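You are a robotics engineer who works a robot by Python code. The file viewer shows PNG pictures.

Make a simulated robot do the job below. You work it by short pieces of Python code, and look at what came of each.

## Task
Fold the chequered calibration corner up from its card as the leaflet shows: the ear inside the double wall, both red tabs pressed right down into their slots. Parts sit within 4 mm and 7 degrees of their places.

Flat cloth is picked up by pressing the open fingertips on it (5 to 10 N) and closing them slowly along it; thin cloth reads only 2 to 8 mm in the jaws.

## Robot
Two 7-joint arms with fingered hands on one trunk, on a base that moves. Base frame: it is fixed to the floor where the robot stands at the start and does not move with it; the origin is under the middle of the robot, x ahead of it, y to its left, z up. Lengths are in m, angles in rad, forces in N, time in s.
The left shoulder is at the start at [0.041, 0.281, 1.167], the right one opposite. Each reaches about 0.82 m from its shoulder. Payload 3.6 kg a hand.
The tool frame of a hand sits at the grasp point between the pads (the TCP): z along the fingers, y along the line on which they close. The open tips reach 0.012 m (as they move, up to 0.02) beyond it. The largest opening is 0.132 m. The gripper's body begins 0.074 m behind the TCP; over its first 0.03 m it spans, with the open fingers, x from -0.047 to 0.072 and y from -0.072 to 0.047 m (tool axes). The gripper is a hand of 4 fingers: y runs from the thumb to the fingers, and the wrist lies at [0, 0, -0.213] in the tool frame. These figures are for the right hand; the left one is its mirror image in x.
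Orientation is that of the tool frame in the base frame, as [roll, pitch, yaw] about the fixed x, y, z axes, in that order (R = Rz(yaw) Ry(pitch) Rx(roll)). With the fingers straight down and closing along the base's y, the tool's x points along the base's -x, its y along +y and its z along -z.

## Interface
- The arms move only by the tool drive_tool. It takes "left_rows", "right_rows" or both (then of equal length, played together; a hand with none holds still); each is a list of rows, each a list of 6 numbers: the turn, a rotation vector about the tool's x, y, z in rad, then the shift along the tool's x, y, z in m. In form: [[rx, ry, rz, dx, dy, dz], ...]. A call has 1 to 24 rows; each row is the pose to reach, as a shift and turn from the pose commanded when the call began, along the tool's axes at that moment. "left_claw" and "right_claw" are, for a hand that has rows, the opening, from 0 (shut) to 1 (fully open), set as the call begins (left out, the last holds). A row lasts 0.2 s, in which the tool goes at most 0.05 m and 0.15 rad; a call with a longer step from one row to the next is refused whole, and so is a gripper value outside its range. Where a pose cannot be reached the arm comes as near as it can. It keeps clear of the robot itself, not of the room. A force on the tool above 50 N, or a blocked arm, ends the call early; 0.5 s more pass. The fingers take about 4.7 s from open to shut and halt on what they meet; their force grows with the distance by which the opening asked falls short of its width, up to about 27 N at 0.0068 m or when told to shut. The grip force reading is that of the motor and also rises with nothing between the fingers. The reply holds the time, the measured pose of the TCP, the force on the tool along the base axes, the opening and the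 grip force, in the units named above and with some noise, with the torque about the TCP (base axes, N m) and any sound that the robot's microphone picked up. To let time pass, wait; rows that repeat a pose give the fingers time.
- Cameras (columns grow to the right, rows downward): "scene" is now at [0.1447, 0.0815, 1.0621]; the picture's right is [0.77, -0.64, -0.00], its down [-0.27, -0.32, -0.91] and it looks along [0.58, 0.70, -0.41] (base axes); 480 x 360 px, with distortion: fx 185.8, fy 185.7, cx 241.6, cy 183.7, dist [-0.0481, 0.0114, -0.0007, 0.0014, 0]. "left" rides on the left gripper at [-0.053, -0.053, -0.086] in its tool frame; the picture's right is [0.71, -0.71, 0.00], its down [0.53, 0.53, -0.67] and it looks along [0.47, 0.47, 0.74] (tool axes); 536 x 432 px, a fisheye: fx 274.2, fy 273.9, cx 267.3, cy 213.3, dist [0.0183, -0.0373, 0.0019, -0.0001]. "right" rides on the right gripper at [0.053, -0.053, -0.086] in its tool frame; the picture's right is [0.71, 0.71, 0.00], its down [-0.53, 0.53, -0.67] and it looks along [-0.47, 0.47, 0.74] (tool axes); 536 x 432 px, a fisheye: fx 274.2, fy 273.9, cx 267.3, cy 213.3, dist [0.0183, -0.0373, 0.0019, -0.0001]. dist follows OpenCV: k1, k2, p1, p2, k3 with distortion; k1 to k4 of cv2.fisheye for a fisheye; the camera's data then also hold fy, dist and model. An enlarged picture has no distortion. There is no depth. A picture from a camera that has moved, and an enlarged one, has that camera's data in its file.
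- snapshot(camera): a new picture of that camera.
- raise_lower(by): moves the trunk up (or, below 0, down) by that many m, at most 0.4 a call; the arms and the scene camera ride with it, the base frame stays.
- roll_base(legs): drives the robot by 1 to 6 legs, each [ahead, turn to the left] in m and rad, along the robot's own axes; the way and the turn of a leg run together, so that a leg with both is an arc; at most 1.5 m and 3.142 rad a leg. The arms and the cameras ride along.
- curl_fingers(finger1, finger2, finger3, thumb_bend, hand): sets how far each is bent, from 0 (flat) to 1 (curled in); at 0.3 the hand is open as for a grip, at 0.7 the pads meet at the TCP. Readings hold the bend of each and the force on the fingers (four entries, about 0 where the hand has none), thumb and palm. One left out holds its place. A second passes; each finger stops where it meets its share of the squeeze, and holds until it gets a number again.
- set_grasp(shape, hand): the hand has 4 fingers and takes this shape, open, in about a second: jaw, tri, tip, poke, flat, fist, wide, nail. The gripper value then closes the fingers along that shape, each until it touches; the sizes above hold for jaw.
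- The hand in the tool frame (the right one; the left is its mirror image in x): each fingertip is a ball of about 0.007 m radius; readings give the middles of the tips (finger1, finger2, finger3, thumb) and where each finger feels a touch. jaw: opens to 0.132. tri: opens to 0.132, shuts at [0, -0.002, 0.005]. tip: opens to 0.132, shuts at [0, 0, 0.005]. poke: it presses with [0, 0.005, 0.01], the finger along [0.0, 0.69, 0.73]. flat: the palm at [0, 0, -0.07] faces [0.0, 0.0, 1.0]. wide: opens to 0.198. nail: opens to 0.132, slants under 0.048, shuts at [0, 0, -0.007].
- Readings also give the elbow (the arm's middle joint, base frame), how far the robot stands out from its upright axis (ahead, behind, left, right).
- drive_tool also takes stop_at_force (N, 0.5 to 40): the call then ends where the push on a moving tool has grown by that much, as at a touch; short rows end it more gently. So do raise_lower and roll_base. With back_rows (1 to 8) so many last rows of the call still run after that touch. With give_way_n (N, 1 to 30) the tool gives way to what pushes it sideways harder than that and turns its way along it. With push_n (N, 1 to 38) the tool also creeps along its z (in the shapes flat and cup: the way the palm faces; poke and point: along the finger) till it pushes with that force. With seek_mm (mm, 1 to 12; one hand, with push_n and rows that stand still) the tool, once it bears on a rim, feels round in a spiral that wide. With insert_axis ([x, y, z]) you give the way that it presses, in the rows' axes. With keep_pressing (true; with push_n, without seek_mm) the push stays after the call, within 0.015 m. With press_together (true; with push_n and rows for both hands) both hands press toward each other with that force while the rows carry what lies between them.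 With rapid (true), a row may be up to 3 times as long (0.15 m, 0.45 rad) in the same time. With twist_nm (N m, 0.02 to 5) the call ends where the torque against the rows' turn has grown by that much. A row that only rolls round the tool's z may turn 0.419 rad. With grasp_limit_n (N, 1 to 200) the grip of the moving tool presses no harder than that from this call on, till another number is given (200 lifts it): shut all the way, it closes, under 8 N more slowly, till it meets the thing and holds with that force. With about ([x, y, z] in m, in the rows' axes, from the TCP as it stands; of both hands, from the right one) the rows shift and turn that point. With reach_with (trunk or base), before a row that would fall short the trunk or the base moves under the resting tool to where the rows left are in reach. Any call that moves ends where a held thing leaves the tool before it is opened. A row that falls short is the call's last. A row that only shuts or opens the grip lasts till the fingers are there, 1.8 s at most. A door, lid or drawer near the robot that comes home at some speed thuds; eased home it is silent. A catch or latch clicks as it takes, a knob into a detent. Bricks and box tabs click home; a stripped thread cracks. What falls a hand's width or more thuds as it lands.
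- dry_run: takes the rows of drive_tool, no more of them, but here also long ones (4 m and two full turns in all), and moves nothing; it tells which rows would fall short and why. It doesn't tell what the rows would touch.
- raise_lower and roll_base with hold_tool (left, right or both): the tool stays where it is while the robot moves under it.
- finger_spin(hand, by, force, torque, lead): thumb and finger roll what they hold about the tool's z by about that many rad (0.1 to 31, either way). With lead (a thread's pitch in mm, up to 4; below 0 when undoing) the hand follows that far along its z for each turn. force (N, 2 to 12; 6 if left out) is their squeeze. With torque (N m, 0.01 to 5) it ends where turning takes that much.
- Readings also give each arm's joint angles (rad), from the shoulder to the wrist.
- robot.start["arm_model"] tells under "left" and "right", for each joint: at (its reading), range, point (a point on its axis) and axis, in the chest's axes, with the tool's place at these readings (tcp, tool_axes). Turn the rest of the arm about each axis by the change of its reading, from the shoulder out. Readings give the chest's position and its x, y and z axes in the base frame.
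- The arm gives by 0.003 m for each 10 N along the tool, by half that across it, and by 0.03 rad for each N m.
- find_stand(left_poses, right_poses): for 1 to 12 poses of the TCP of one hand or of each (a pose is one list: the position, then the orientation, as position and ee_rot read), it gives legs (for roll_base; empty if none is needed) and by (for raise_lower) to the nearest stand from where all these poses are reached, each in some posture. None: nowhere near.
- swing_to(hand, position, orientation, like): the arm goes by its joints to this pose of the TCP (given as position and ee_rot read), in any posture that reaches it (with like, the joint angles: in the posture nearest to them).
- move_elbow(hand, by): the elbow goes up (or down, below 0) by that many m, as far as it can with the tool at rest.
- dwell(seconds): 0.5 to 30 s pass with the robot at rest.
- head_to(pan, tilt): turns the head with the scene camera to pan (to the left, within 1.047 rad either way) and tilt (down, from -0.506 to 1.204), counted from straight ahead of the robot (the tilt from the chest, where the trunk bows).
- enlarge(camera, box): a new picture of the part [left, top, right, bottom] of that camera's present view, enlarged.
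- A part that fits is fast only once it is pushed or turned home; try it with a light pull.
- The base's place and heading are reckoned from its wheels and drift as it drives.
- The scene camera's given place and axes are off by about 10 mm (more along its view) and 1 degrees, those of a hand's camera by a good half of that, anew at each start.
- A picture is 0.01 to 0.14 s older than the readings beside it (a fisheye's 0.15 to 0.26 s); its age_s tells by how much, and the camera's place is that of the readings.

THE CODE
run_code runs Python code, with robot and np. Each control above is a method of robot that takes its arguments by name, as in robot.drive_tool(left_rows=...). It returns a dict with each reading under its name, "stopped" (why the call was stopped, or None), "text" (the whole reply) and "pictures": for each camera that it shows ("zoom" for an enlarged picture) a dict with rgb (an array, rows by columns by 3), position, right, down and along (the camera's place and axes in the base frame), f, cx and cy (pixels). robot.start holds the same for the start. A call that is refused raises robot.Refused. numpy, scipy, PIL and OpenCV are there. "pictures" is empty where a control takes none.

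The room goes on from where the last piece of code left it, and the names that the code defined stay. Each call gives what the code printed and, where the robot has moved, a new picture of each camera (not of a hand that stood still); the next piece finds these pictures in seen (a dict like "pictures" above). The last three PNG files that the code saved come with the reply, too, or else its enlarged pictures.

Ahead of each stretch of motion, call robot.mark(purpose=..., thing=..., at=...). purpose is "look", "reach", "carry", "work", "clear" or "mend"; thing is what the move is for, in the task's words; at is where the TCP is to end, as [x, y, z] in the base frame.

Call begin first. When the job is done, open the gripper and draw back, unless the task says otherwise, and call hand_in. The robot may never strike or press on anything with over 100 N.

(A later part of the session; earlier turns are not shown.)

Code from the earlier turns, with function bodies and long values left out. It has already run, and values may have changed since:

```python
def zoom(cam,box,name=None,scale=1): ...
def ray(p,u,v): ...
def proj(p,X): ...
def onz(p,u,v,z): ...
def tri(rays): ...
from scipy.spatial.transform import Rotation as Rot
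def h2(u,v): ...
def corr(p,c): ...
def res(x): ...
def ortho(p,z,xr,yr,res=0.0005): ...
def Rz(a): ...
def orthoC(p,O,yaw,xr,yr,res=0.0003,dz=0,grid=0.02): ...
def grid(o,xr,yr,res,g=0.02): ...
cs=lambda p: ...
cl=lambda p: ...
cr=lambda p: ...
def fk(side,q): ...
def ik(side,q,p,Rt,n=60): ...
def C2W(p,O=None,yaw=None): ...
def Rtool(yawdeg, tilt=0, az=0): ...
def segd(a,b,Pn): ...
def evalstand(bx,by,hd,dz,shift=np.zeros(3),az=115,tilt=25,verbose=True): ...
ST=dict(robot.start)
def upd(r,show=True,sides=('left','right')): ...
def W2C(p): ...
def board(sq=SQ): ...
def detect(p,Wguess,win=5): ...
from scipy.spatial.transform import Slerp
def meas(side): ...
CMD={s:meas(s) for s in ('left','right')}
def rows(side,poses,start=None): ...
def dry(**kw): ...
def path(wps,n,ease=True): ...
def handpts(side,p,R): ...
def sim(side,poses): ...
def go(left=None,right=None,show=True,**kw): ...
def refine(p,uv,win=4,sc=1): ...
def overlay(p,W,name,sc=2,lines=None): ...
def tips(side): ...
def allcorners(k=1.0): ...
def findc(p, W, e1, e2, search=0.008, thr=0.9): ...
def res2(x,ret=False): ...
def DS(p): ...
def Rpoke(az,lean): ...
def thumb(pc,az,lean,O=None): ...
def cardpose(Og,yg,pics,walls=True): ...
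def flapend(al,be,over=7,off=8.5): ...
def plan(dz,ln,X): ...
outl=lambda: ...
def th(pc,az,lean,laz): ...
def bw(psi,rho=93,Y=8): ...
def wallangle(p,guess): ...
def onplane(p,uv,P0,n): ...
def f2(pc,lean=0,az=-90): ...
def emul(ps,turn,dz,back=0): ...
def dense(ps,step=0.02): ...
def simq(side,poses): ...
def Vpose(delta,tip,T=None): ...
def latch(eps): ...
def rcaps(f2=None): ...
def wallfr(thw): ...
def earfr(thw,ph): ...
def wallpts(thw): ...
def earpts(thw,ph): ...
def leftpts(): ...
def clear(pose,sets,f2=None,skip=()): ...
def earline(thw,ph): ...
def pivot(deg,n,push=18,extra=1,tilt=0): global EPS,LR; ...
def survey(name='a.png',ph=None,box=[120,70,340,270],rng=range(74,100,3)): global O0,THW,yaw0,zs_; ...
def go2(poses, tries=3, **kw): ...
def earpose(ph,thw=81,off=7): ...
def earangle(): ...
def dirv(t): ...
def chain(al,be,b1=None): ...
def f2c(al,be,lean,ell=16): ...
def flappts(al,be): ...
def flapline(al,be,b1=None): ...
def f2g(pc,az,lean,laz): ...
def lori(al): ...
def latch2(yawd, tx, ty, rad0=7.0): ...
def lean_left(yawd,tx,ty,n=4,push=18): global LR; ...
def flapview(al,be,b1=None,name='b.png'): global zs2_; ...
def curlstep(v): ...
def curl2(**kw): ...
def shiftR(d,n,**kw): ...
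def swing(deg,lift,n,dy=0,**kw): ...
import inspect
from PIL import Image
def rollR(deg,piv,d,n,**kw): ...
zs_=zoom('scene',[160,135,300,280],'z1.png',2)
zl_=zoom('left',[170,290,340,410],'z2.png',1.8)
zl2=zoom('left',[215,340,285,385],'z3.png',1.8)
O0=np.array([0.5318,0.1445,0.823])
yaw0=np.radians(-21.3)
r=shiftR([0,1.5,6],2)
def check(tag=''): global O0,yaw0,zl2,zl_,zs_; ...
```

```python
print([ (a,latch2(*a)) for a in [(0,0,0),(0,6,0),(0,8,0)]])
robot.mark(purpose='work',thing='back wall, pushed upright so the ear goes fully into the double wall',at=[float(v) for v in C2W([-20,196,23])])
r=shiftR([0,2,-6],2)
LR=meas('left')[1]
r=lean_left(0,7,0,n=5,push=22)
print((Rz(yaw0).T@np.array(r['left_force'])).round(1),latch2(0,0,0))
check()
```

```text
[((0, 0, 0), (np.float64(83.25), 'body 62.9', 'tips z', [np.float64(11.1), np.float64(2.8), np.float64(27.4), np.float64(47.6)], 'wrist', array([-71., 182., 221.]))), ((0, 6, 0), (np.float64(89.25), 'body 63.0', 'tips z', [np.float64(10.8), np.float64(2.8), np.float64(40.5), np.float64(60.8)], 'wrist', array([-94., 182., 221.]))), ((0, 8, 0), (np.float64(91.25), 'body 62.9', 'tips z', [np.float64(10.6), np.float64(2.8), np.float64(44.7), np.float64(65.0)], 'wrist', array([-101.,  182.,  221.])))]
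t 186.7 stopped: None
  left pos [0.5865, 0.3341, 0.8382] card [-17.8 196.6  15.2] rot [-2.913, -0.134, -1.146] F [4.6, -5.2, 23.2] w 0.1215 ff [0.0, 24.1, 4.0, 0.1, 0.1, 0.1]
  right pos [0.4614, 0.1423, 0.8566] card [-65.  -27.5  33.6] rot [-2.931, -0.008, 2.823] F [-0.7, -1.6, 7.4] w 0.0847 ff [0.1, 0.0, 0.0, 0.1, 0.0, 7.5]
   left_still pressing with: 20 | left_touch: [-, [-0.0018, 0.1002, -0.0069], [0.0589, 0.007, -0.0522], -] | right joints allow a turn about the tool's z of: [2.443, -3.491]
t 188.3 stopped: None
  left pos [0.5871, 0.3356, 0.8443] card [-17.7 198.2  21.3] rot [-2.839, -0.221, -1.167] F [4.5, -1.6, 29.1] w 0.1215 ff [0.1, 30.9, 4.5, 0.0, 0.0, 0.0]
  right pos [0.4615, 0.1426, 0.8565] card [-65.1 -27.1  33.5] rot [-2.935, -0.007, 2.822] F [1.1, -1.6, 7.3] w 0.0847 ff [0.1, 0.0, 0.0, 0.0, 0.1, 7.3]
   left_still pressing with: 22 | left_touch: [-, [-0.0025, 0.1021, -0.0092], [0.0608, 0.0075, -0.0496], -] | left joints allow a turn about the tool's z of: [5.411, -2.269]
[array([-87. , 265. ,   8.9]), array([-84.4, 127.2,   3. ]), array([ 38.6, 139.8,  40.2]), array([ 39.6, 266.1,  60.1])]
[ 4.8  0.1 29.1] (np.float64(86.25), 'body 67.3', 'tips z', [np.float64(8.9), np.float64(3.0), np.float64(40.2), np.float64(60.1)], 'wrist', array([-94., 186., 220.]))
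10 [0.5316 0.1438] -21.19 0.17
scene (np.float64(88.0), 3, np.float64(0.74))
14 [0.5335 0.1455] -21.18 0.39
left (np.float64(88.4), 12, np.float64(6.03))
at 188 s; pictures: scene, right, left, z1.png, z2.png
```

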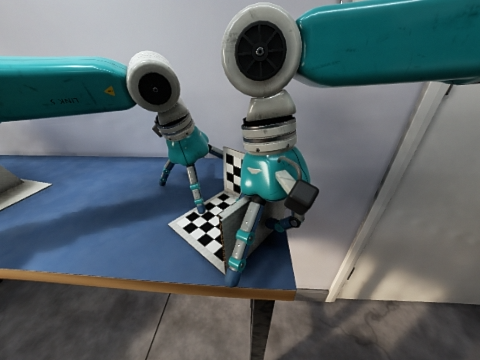

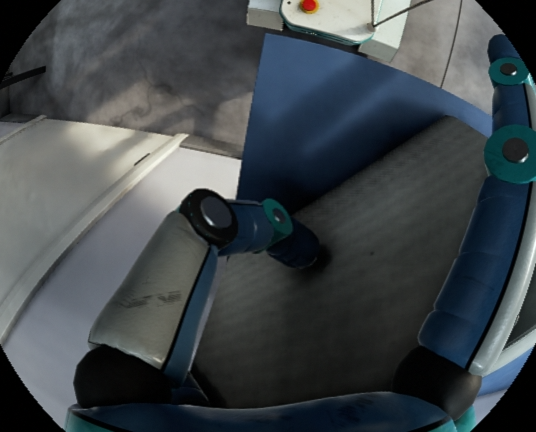

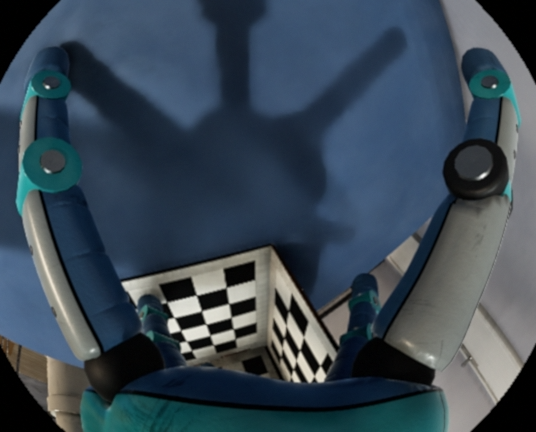

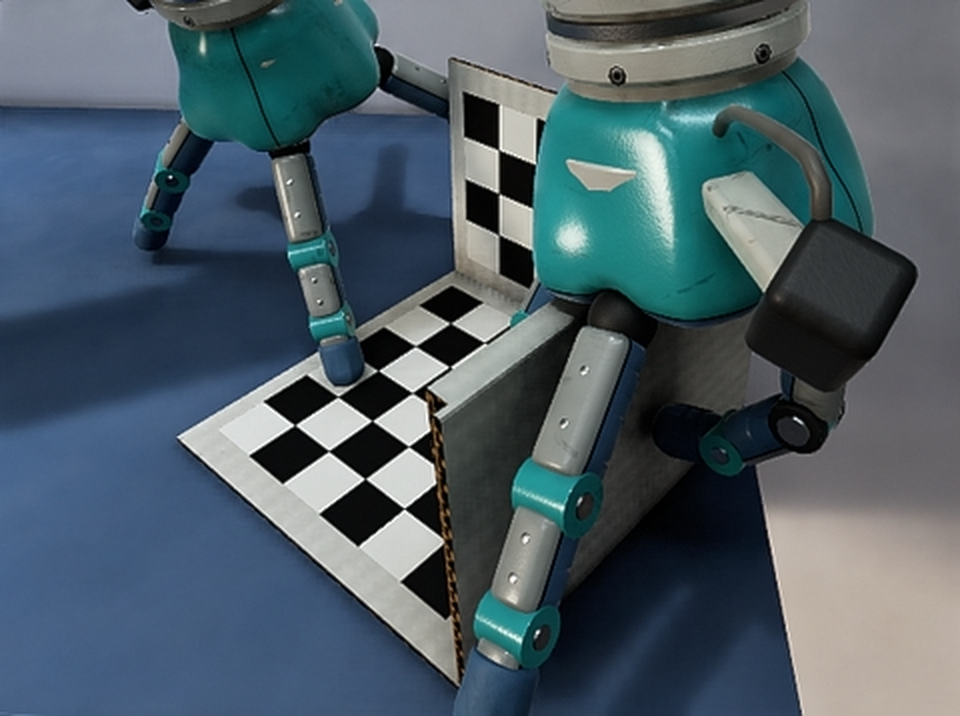

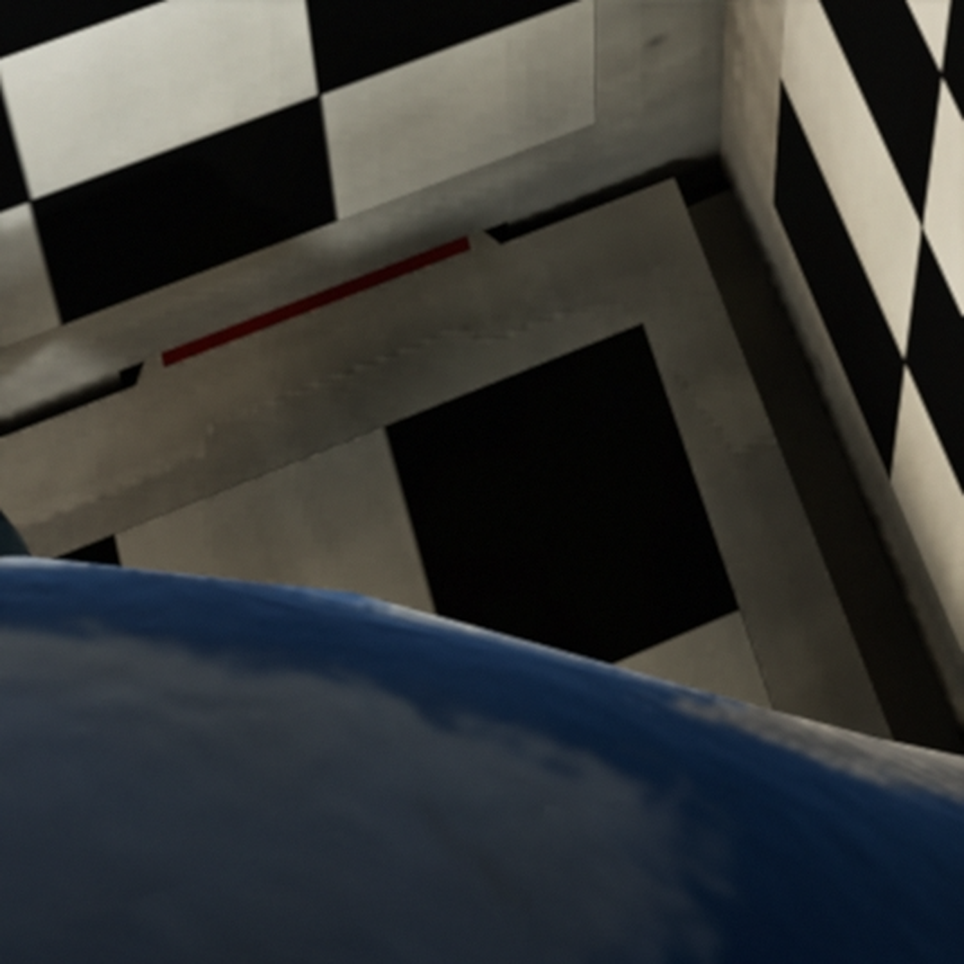

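```python
LR=meas('left')[1]
rv=LR.T@(Rz(yaw0)@np.radians([0,-3,0]));up=LR.T@np.array([0,0,.002])
r=upd(robot.drive_tool(left_rows=[[float(v) for v in np.r_[rv*k,up*k]] for k in (1/3,2/3,1)],about=[0,0.099,-0.014],push_n=22,keep_pressing=True))
robot.mark(purpose='work',thing='red tabs, pressed right down into their slots',at=[float(v) for v in C2W([-65,-27,30])])
p,R=CMD['right'];print(W2C(p).round(1))
r=go(right=[(p+Rz(yaw0)@np.array([0,-0.6*k,-1.9*k])/1000,R) for k in range(1,9)],stop_at_force=28)
check()
```

```text
t 189.4 stopped: None
  left pos [0.5854, 0.3352, 0.8497] card [-19.6 196.7  26.7] rot [-2.801, -0.257, -1.175] F [4.5, -0.3, 28.3] w 0.1215 ff [0.0, 30.2, 4.4, 0.0, 0.0, 0.1]
  right pos [0.4614, 0.1427, 0.8565] card [-65.6 -27.6  33.5] rot [-2.933, -0.007, 2.82] F [0.6, -1.8, 6.9] w 0.0847 ff [0.1, 0.0, 0.0, 0.1, 0.0, 7.0]
   left_still pressing with: 22 | left_touch: [-, [-0.0025, 0.1039, -0.0103], [0.0608, 0.0075, -0.0481], -] | left joints allow a turn about the tool's z of: [5.76, -2.269]
[-65.2 -27.5  29.6]
t 191.2 stopped: None
  left pos [0.5851, 0.3353, 0.8501] card [-19.9 196.7  27.1] rot [-2.797, -0.257, -1.174] F [5.3, -2.0, 27.8] w 0.1215 ff [0.0, 29.6, 4.9, 0.0, 0.0, 0.1]
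  right pos [0.462, 0.1431, 0.853] card [-65.2 -27.   30. ] rot [-2.955, -0.004, 2.82] F [2.4, 4.4, 31.6] w 0.0847 ff [0.0, 0.0, 0.0, 0.1, 0.1, 32.0]
   left_still pressing with: 22 | left_touch: [-, [-0.0032, 0.1039, -0.0094], [0.0615, 0.0072, -0.0487], -] | right joints allow a turn about the tool's z of: [2.443, -3.491]
12 [0.5317 0.144 ] -21.11 0.13
scene (np.float64(90.9), 4, np.float64(0.84))
14 [0.5329 0.1445] -21.2 0.14
left (np.float64(91.0), 12, np.float64(2.23))
at 191 s; pictures: scene, right, left, z1.png, z2.png
```

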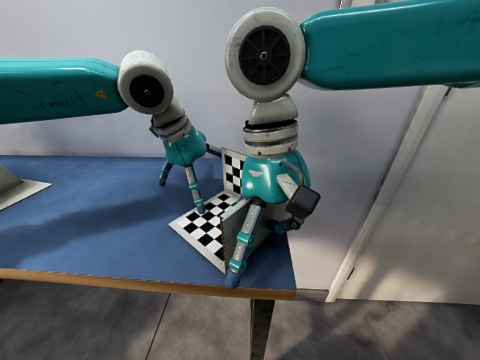

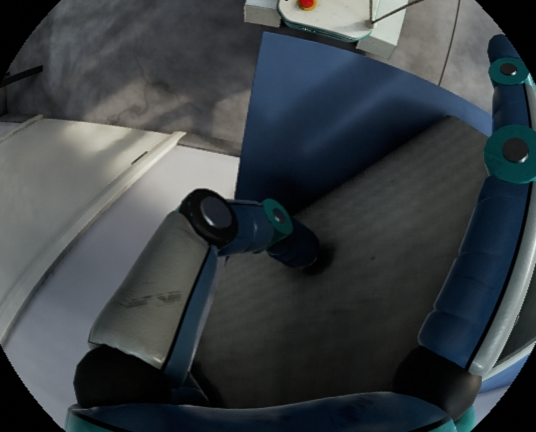

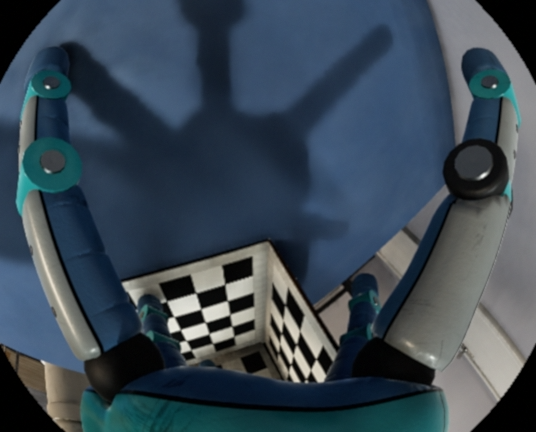

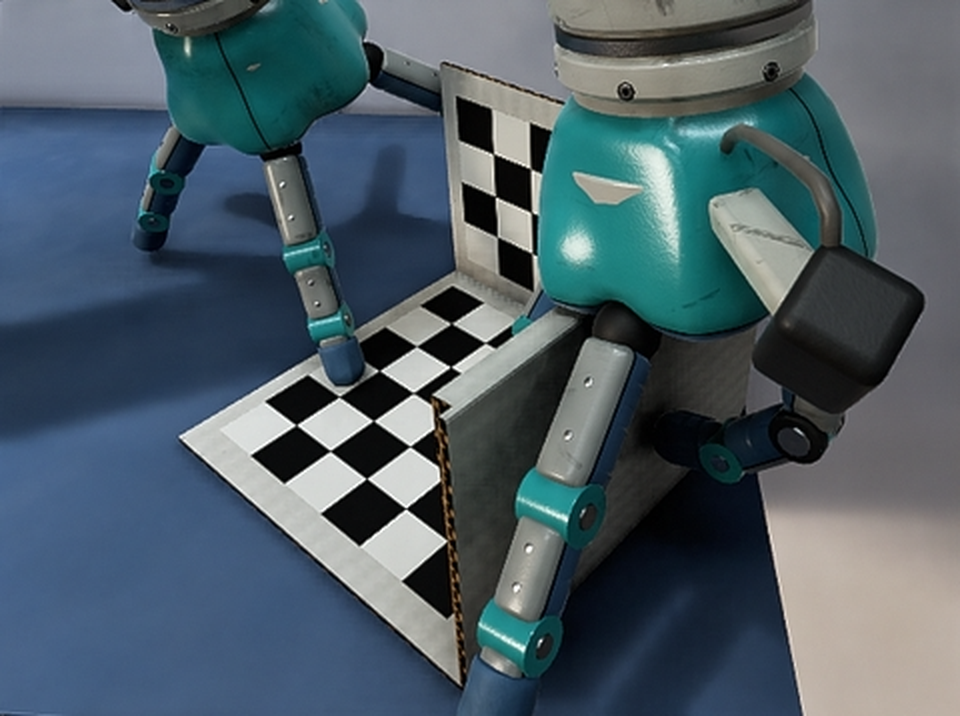

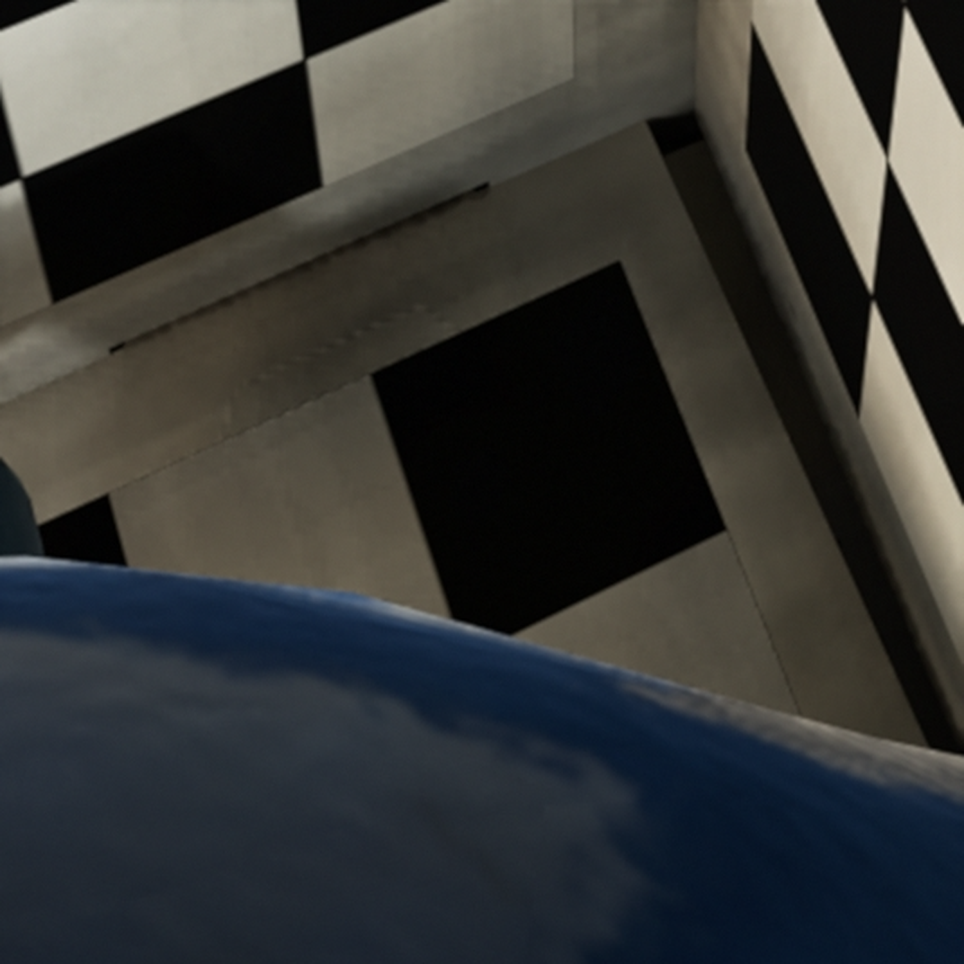

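```python
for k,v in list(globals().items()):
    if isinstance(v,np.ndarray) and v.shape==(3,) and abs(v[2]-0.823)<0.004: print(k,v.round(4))
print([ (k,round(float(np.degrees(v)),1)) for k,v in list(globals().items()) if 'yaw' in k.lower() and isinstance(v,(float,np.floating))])
p0=robot.start['pictures']['scene'];Image.fromarray(p0['rgb']).resize((1440,1080),Image.LANCZOS).save('z1.png')
for k in ['left_position','left_ee_rot','right_position','right_ee_rot']:print(k,robot.start[k],ST[k])
print(ST['left_elbow'],ST['right_elbow'],ST['left_joint angles'],ST['right_joint angles'],ST['chest position'])
print(robot.start['arm_model']['right']['range'],robot.start['arm_model']['left']['range'])
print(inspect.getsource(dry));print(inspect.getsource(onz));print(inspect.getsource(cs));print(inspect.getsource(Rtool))
zr=zoom('right',[150,20,536,432],'z2.png',1.6)
```

```text
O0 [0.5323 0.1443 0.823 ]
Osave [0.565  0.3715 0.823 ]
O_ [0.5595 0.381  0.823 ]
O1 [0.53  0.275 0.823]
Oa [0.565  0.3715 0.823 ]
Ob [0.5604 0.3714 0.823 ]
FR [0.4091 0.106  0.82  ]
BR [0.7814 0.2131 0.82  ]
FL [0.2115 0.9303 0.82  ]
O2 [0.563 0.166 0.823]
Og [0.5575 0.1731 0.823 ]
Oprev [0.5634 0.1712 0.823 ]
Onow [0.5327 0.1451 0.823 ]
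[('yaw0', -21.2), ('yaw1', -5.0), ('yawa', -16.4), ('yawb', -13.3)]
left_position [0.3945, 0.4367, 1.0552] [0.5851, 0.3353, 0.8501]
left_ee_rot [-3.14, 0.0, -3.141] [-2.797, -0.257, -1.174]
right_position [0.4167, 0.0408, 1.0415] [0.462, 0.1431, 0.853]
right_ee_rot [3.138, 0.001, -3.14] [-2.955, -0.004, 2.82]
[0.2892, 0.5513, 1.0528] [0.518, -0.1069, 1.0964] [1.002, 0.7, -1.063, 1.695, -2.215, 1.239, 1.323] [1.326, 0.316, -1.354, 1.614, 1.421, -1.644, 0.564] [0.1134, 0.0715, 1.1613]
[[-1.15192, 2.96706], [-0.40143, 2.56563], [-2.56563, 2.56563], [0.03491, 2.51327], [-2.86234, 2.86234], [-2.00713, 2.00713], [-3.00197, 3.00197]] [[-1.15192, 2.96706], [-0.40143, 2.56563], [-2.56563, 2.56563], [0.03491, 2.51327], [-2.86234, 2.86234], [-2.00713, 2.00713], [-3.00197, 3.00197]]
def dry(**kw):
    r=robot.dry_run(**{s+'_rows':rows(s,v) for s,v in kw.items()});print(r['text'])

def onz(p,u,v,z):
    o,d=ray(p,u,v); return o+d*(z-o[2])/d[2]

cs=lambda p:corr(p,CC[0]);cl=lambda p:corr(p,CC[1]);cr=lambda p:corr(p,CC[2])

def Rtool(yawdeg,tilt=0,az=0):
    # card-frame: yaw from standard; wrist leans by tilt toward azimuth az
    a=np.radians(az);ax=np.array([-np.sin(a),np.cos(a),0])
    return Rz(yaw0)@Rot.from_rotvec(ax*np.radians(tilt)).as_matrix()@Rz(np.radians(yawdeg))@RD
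at 191 s; pictures: z1.png, z2.png
```

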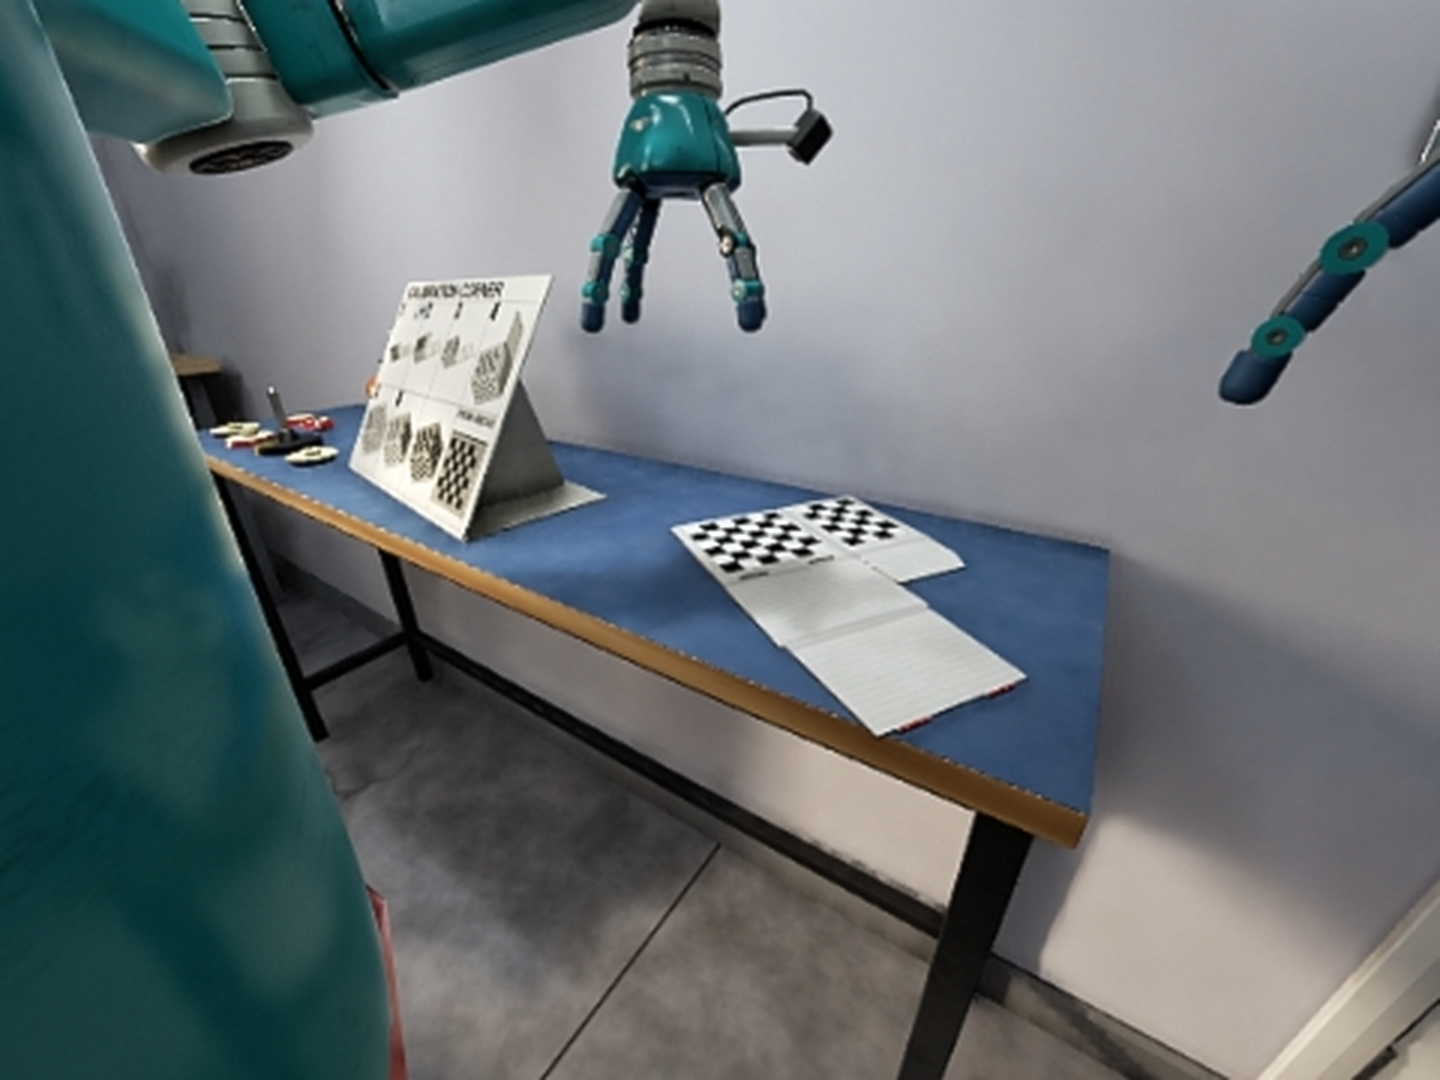

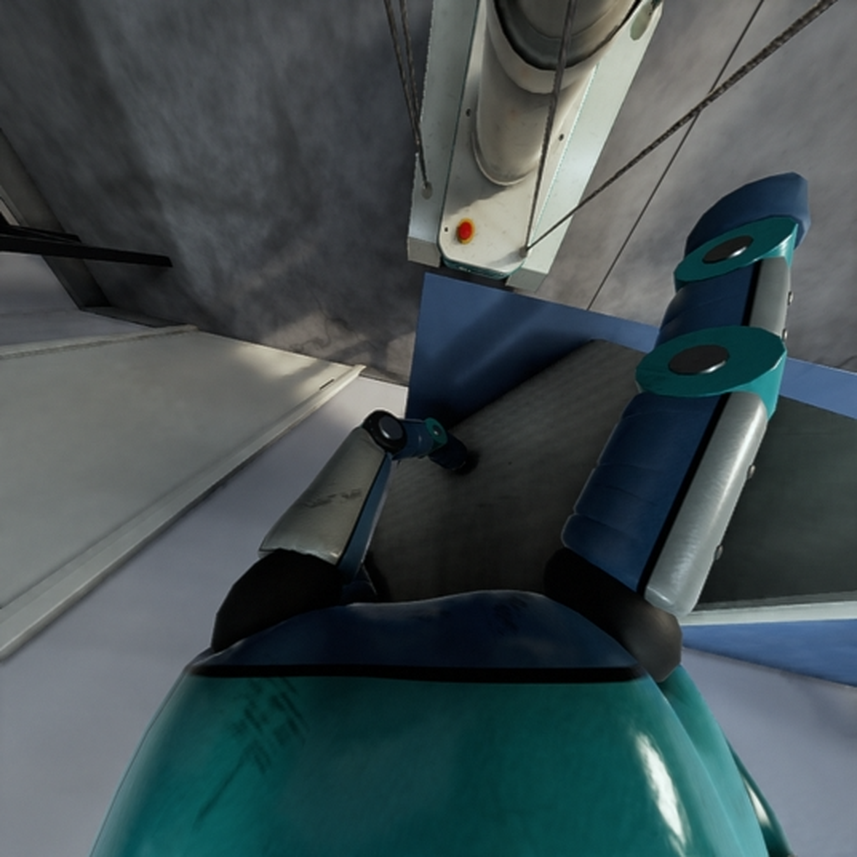

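```python
pc=cs(p0)
a=onz(pc,466/3-.33,541/3-.33,.82);b=onz(pc,606/3-.33,496/3-.33,.82);c=onz(pc,349/3-.33,467/3-.33,.82)
o,d=ray(pc,554/3-.33,275/3-.33);n=np.cross(b-a,[0,0,1]);top=o+d*((a-o)@n)/(d@n)
print(a.round(3),b.round(3),c.round(3),top.round(3))
print('card0 front-left',onz(pc,671/3-.33,527/3-.33,.823).round(3),'back-left',onz(pc,851/3-.33,495/3-.33,.823).round(3))
CMD['left']=meas('left');pL,RL=CMD['left']
D=lambda *d:Rz(yaw0)@np.array(d,float)/1000
RLe=Rot.from_euler('xyz',[-np.pi,0,-1.17]).as_matrix()
RLm=Slerp([0,1],Rot.from_matrix([RL,RLe]))(0.25).as_matrix()
wL=[(pL,RL),(pL+D(0,8,28),RL),(pL+D(-2,28,60),RL),(pL+D(-50,75,135),RLm),(np.array([0.41,0.55,1.09]),RLe)]
PL=path(wL,14)
dry(left=PL)
pR,RR=meas('right')
dry(right=[(pR+np.array([0.03,0.222,0.008])*k/4,Rz(np.radians(5*k/4))@RR) for k in range(1,5)])
```

```text
[0.271 0.688 0.82 ] [0.46  0.715 0.82 ] [0.216 1.116 0.82 ] [0.421 0.71  1.085]
card0 front-left [0.461 0.566 0.823] back-left [0.7   0.5   0.823]
every row is in reach
left fingertips at the last pose, as now bent (base frame): [[0.361, 0.634, 1.084], [0.306, 0.508, 1.074], [0.429, 0.467, 1.071], [0.486, 0.58, 1.091]]
right hand would fall short: row 2, 3, 4 (row 2: the arm would meet the other arm; short by 0.009 m and 0.0 rad; no clear posture reaches the last pose from here; with reach_with the robot looks for a place from which the rows are in reach)
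right fingertips at the last pose, as now bent (base frame): [[0.396, 0.389, 0.874], [0.503, 0.413, 0.846], [0.588, 0.343, 0.873], [0.495, 0.38, 0.874]]
at 191 s; pictures: scene
```

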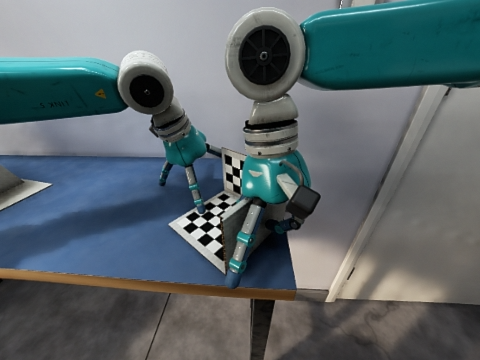

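```python
wL=[(pL,RL),(pL+D(0,8,28),RL),(pL+D(-2,28,60),RL),(pL+D(-60,62,135),RLm),(np.array([0.37,0.52,1.09]),RLe)]
PL=path(wL,15)
sim('left',PL)
print()
sim('right',[(pR+np.array([0.03,0.21,0.004])*k/4,Rz(np.radians(5*k/4))@RR) for k in range(1,5)])
print([W2C(p+R@np.array(ST['left_fingertips'][2])).round(0) for p,R in PL[:8]])
```

```text
[0.586 0.337 0.861] e0.000 arm-leaf 0.168 hand-leaf 0.305 elb [0.29 0.55 1.06] [ 1.02  0.71 -1.05  1.7  -2.19  1.25  1.31]
[0.588 0.341 0.874] e0.000 arm-leaf 0.168 hand-leaf 0.300 elb [0.29 0.56 1.07] [ 1.03  0.72 -1.04  1.71 -2.17  1.27  1.31]
[0.59  0.349 0.891] e0.000 arm-leaf 0.168 hand-leaf 0.291 elb [0.29 0.56 1.07] [ 1.06  0.75 -1.02  1.71 -2.13  1.29  1.29]
[0.593 0.363 0.912] e0.000 arm-leaf 0.168 hand-leaf 0.276 elb [0.29 0.57 1.09] [ 1.08  0.78 -0.99  1.71 -2.08  1.31  1.25]
[0.586 0.38  0.937] e0.000 arm-leaf 0.170 hand-leaf 0.258 elb [0.28 0.58 1.1 ] [ 1.11  0.83 -0.96  1.72 -1.99  1.36  1.22]
[0.568 0.4   0.966] e0.000 arm-leaf 0.174 hand-leaf 0.235 elb [0.27 0.59 1.12] [ 1.14  0.91 -0.92  1.77 -1.9   1.43  1.19]
[0.545 0.421 0.992] e0.000 arm-leaf 0.180 hand-leaf 0.209 elb [0.26 0.61 1.14] [ 1.16  0.99 -0.88  1.81 -1.8   1.51  1.16]
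[0.52  0.441 1.016] e0.000 arm-leaf 0.188 hand-leaf 0.184 elb [0.24 0.62 1.16] [ 1.18  1.07 -0.85  1.85 -1.7   1.58  1.14]
[0.491 0.46  1.037] e0.000 arm-leaf 0.201 hand-leaf 0.163 elb [0.22 0.63 1.17] [ 1.19  1.15 -0.81  1.88 -1.6   1.66  1.11]
[0.463 0.477 1.055] e0.000 arm-leaf 0.215 hand-leaf 0.145 elb [0.2  0.64 1.19] [ 1.19  1.23 -0.78  1.92 -1.52  1.72  1.09]
[0.436 0.491 1.068] e0.000 arm-leaf 0.229 hand-leaf 0.127 elb [0.18 0.64 1.2 ] [ 1.18  1.3  -0.75  1.95 -1.45  1.76  1.07]
[0.413 0.502 1.077] e0.000 arm-leaf 0.240 hand-leaf 0.119 elb [0.16 0.65 1.21] [ 1.18  1.37 -0.73  1.98 -1.39  1.79  1.05]
[0.395 0.51  1.083] e0.000 arm-leaf 0.250 hand-leaf 0.117 elb [0.15 0.65 1.21] [ 1.17  1.42 -0.71  2.01 -1.35  1.81  1.04]
[0.381 0.516 1.087] e0.000 arm-leaf 0.257 hand-leaf 0.118 elb [0.14 0.65 1.22] [ 1.16  1.46 -0.7   2.03 -1.31  1.82  1.02]
[0.37 0.52 1.09] e0.000 arm-leaf 0.262 hand-leaf 0.121 elb [0.13 0.66 1.22] [ 1.15  1.5  -0.69  2.04 -1.29  1.83  1.01]

[0.47  0.196 0.854] e0.000 arm-leaf 0.458 hand-leaf 0.451 elb [ 0.5  -0.05  1.1 ] [ 1.38  0.15 -1.35  1.35  1.42 -1.63  0.45]
[0.477 0.248 0.855] e0.000 arm-leaf 0.407 hand-leaf 0.406 elb [0.47 0.   1.11] [ 1.45 -0.04 -1.34  1.02  1.43 -1.62  0.3 ]
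[0.485 0.301 0.856] e0.000 arm-leaf 0.356 hand-leaf 0.362 elb [0.39 0.07 1.12] [ 1.57 -0.37 -1.31  0.37  1.46 -1.58 -0.03]
[0.492 0.353 0.857] e0.118 arm-leaf 0.405 hand-leaf 0.322 elb [0.38 0.08 1.13] [ 1.66 -0.37 -1.55  0.19  1.78 -1.55 -0.34]
[array([ 36., 141.,  60.]), array([ 36., 145.,  73.]), array([ 36., 154.,  90.]), array([ 33., 168., 111.]), array([ 21., 181., 135.]), array([ -3., 193., 161.]), array([-31., 204., 185.]), array([-61., 213., 206.])]
at 191 s; pictures: none, as the robot has not moved
```

```python
robot.mark(purpose='clear',thing='calibration corner',at=[0.37,0.52,1.09])
r=go(left=PL,left_claw=1)
print(r['left_shape'],r['left_bend'])
zs_=zoom('scene',[160,135,300,280],'z1.png',2)
ob=cardpose(O0,yaw0,[cs(zs_)],walls=False)
O0=np.array([ob[0][0],ob[0][1],.823]);yaw0=ob[0][2];print(wallangle(cs(zs_),range(80,95,1)))
```

```text
t 195.2 stopped: None
  left pos [0.3568, 0.5171, 1.067] card [-298.2  284.4  244. ] rot [-3.053, 0.024, -1.191] F [0.0, 0.1, -0.3] w 0.1317 ff [0.0, 0.0, 0.1, 0.0, 0.0, 0.0]
  right pos [0.4616, 0.1427, 0.8526] card [-65.4 -27.   29.6] rot [-2.96, -0.005, 2.819] F [1.5, -0.5, 31.5] w 0.0847 ff [0.0, 0.0, 0.0, 0.0, 0.0, 32.0]
   left joints allow a turn about the tool's z of: [4.014, -1.92]
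jaw [0.3, 0.3, 0.3, 0.29]
13 [0.5327 0.1446] -21.2 0.67
(np.float64(90.0), 6, np.float64(1.21))
at 195 s; pictures: scene, left, z1.png
```

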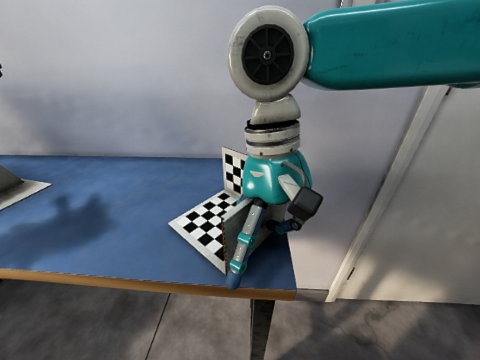

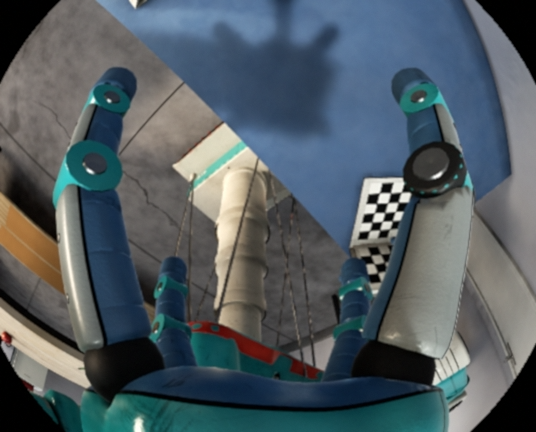

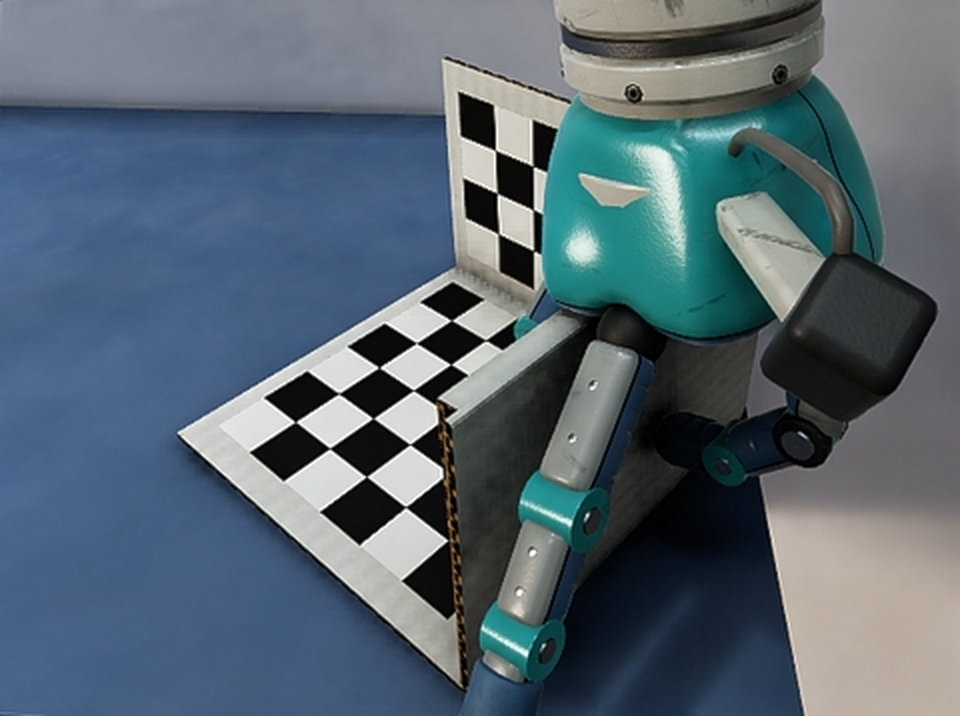

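```python
CMD['left']=meas('left')
O0=np.array([0.5320,0.1443,0.823]);yaw0=np.radians(-21.2)
p,R=CMD['right'];print(W2C(p).round(1),(Rz(yaw0).T@R).round(3))
Tp=np.array(ST['right_fingertips'][3]);ax=Rz(yaw0)[:,0]
def Rend(roll,yw):return Rz(np.radians(yw))@Rot.from_rotvec(ax*np.radians(roll)).as_matrix()@R
Ot=np.array([0.545,0.338,0.823]);yt=np.radians(-16)
A_=(C2W([-65,-29.5,37.5]),R)
t0=C2W([-66,-9,49]);t1=C2W([-66,-9,56],Ot,yt)
Rb=Rend(3,4);Rc=Rend(11,13)
B_=(t0+0.25*(t1-t0)+[0,0,.002]-Rb@Tp,Rb);C_=(t1-Rc@Tp,Rc)
PR=[(p+(A_[0]-p)*k/3,R) for k in (1,2,3)]+path([A_,B_,C_],16)
sim('right',PR[2::2])
dry(right=PR)
print(proj(cl(seen['left']),np.array([C2W([-111,7,0]),C2W([-35,7,0])])))
zl2=zoom('left',[340,215,410,275],'z2.png',1.8)
```

```text
[-64.9 -31.7  14.4] [[-0.999 -0.047  0.003]
 [-0.046  0.975 -0.218]
 [ 0.008 -0.218 -0.976]]
[0.461 0.14  0.86 ] e0.000 arm-leaf 0.506 hand-leaf 0.501 elb [ 0.52 -0.1   1.1 ] [ 1.34  0.31 -1.35  1.6   1.45 -1.67  0.56]
[0.462 0.151 0.861] e0.000 arm-leaf 0.497 hand-leaf 0.490 elb [ 0.52 -0.09  1.1 ] [ 1.35  0.28 -1.35  1.57  1.44 -1.67  0.54]
[0.464 0.17  0.862] e0.000 arm-leaf 0.482 hand-leaf 0.471 elb [ 0.51 -0.08  1.1 ] [ 1.36  0.24 -1.34  1.5   1.43 -1.65  0.5 ]
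[0.467 0.2   0.863] e0.000 arm-leaf 0.458 hand-leaf 0.442 elb [ 0.5  -0.05  1.1 ] [ 1.39  0.16 -1.34  1.39  1.42 -1.63  0.43]
[0.47  0.237 0.864] e0.000 arm-leaf 0.428 hand-leaf 0.407 elb [ 0.49 -0.03  1.11] [ 1.42  0.06 -1.33  1.24  1.41 -1.59  0.33]
[0.473 0.274 0.864] e0.000 arm-leaf 0.399 hand-leaf 0.372 elb [0.47 0.   1.11] [ 1.46 -0.05 -1.32  1.05  1.4  -1.55  0.22]
[0.476 0.303 0.864] e0.000 arm-leaf 0.375 hand-leaf 0.345 elb [0.44 0.03 1.11] [ 1.5  -0.15 -1.3   0.87  1.39 -1.52  0.11]
[0.477 0.322 0.864] e0.000 arm-leaf 0.361 hand-leaf 0.328 elb [0.43 0.05 1.12] [ 1.53 -0.23 -1.29  0.72  1.4  -1.49  0.03]
[0.478 0.333 0.864] e0.000 arm-leaf 0.352 hand-leaf 0.318 elb [0.41 0.06 1.12] [ 1.55 -0.29 -1.28  0.6   1.4  -1.47 -0.04]
right hand would fall short: row 15, 16, 17, 18, 19 (row 15: the arm would meet the robot's body; short by 0.015 m and 0.017 rad; no clear posture reaches the last pose from here; it does with the tool turned by [0.262, -0.017, 0.0] rad about the base axes; with reach_with the robot looks for a place from which the rows are in reach)
right fingertips at the last pose, as now bent (base frame): [[0.379, 0.341, 0.877], [0.482, 0.384, 0.857], [0.576, 0.323, 0.877], [0.479, 0.346, 0.879]]
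[[367.89688962 244.20424474]
 [403.66585263 240.84337091]]
at 195 s; pictures: scene, z2.png
```

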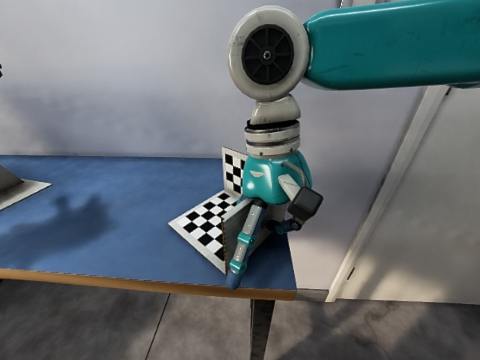

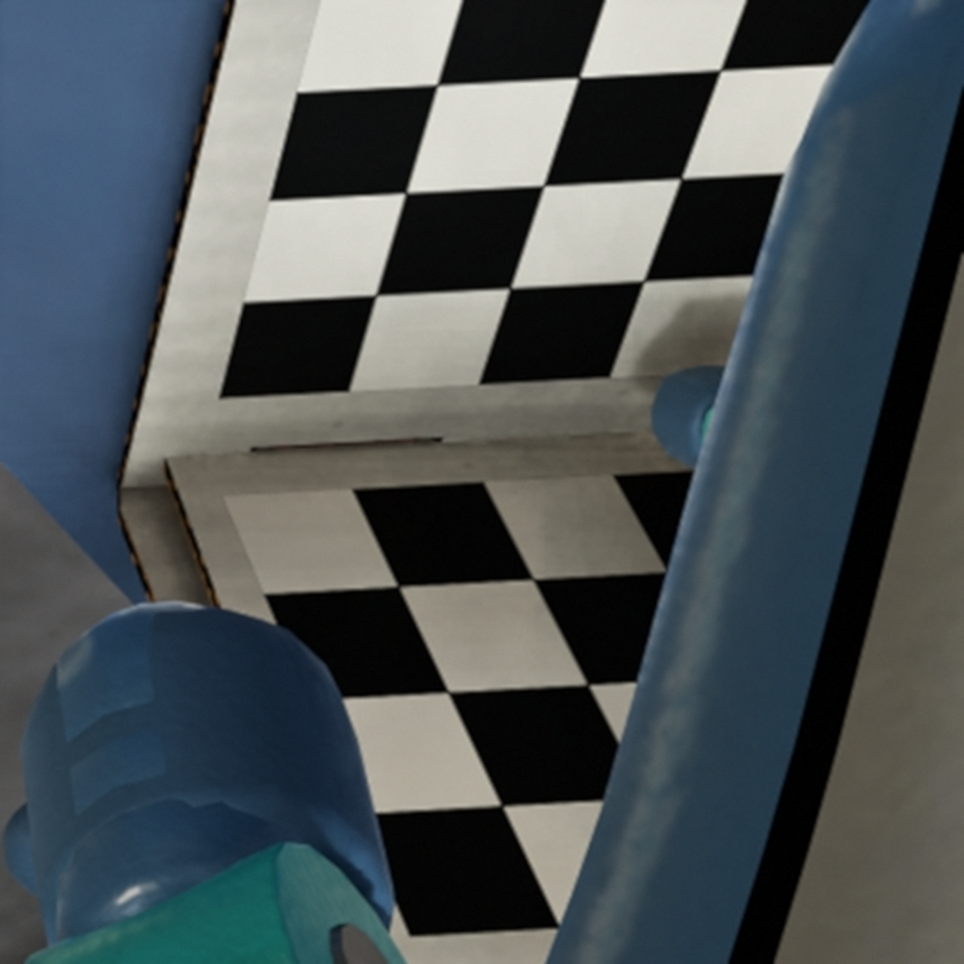

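```python
p,R=CMD['right']
Cp=np.array([0,.0075,-.042])
def mk(Ot,yt,roll,n=17):
    dy=np.degrees(yt-yaw0)
    t0=C2W([-68,-3,80]);t1=C2W([-70,-2.5,84],Ot,yt)
    Rb=Rend(roll*.27,-2.6+dy*.25);Rc=Rz(np.radians(dy))@Rot.from_rotvec(ax*np.radians(roll)).as_matrix()@Rz(np.radians(-2.6))@R
    B_=(t0+0.25*(t1-t0)+[0,0,.001]-Rb@Cp,Rb);C_=(t1-Rc@Cp,Rc)
    return [(p+(A_[0]-p)*k/3,R) for k in (1,2,3)]+path([A_,B_,C_],n)
for Ot,roll in (([0.552,0.340,0.823],35),([0.552,0.345,0.823],38)):
    PR=mk(np.array(Ot),np.radians(-16),roll)
    sim('right',PR[3::4]);dry(right=PR)
```

```text
[0.461 0.146 0.861] e0.000 arm-leaf 0.503 hand-leaf 0.495 elb [ 0.52 -0.1   1.1 ] [ 1.34  0.3  -1.35  1.59  1.44 -1.66  0.56]
[0.466 0.186 0.863] e0.000 arm-leaf 0.483 hand-leaf 0.458 elb [ 0.51 -0.08  1.1 ] [ 1.36  0.24 -1.33  1.52  1.38 -1.6   0.56]
[0.475 0.263 0.865] e0.000 arm-leaf 0.448 hand-leaf 0.386 elb [ 0.5  -0.05  1.1 ] [ 1.38  0.12 -1.3   1.37  1.27 -1.43  0.51]
[0.483 0.334 0.865] e0.000 arm-leaf 0.417 hand-leaf 0.325 elb [ 0.48 -0.02  1.09] [ 1.38  0.01 -1.28  1.2   1.17 -1.24  0.44]
[0.486 0.366 0.865] e0.000 arm-leaf 0.402 hand-leaf 0.299 elb [ 0.46 -0.    1.09] [ 1.39 -0.05 -1.27  1.1   1.13 -1.14  0.4 ]
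every row is in reach
right fingertips at the last pose, as now bent (base frame): [[0.389, 0.386, 0.878], [0.5, 0.413, 0.881], [0.58, 0.333, 0.876], [0.488, 0.371, 0.885]]
[0.461 0.146 0.861] e0.000 arm-leaf 0.503 hand-leaf 0.495 elb [ 0.52 -0.1   1.1 ] [ 1.34  0.3  -1.35  1.59  1.44 -1.66  0.56]
[0.466 0.187 0.863] e0.000 arm-leaf 0.484 hand-leaf 0.456 elb [ 0.51 -0.08  1.1 ] [ 1.35  0.24 -1.33  1.53  1.38 -1.59  0.57]
[0.475 0.267 0.865] e0.000 arm-leaf 0.450 hand-leaf 0.383 elb [ 0.5  -0.05  1.1 ] [ 1.37  0.13 -1.3   1.38  1.25 -1.4   0.52]
[0.483 0.34  0.866] e0.000 arm-leaf 0.419 hand-leaf 0.320 elb [ 0.48 -0.02  1.09] [ 1.37  0.01 -1.28  1.22  1.14 -1.2   0.46]
[0.487 0.373 0.866] e0.000 arm-leaf 0.405 hand-leaf 0.293 elb [ 0.46 -0.    1.09] [ 1.37 -0.05 -1.28  1.12  1.09 -1.09  0.42]
every row is in reach
right fingertips at the last pose, as now bent (base frame): [[0.39, 0.393, 0.878], [0.5, 0.42, 0.884], [0.58, 0.339, 0.877], [0.488, 0.377, 0.886]]
at 195 s; pictures: scene
```

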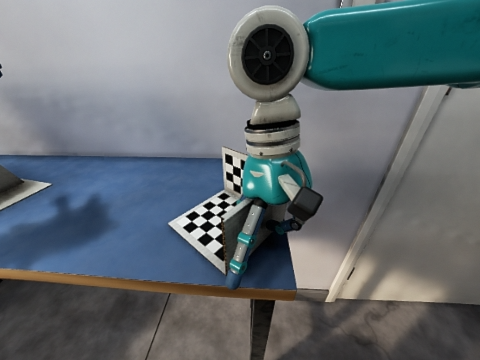

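```python
Ot=np.array([0.552,0.345,0.823]);yt=np.radians(-16)
PR=mk(Ot,yt,37.5)
robot.mark(purpose='carry',thing='calibration corner, back from the table edge to where its card lay',at=[float(v) for v in PR[-1][0]])
r=curl2(thumb_bend=0.53)
print(r['right_fingertips'])
if r['right_bend'][3]<0.7:
    r=go(right=PR)
    print(r['right_bend'])
    zs_=zoom('scene',[20,100,260,280],'z1.png',2)
```

```text
196.5 None [0.0, 0.42, 0.0, 0.54] [-67.6  23.6  13.6] [-63.7 -58.8  31.2] [0.0, 0.0, 0.0, 0.0, 0.0, 32.0] 16.0 [0.0, 0.0] ['right_mean force: [1.81, -0.21, 32.26]']
[[0.0992, -0.0002, -0.0123], [0.0001, 0.0528, 0.0066], [-0.099, -0.0005, -0.0125], [0.0002, -0.0315, 0.0042]]
t 201.5 stopped: None
  left pos [0.3579, 0.5179, 1.0666] card [-297.4  285.4  243.6] rot [-3.055, 0.024, -1.191] F [0.7, -0.2, -0.5] w 0.1317 ff [0.0, 0.0, 0.0, 0.1, 0.1, 0.0]
  right pos [0.4858, 0.3715, 0.8656] card [-125.2  195.1   42.6] rot [2.708, -0.004, 2.866] F [0.4, -0.1, 0.0] w 0.0908 ff [0.0, 0.1, 0.1, 0.2, 0.0, 0.0]
   right joints allow a turn about the tool's z of: [1.92, -3.491]
[0.0, 0.42, 0.0, 0.53]
at 202 s; pictures: scene, right, z1.png
```

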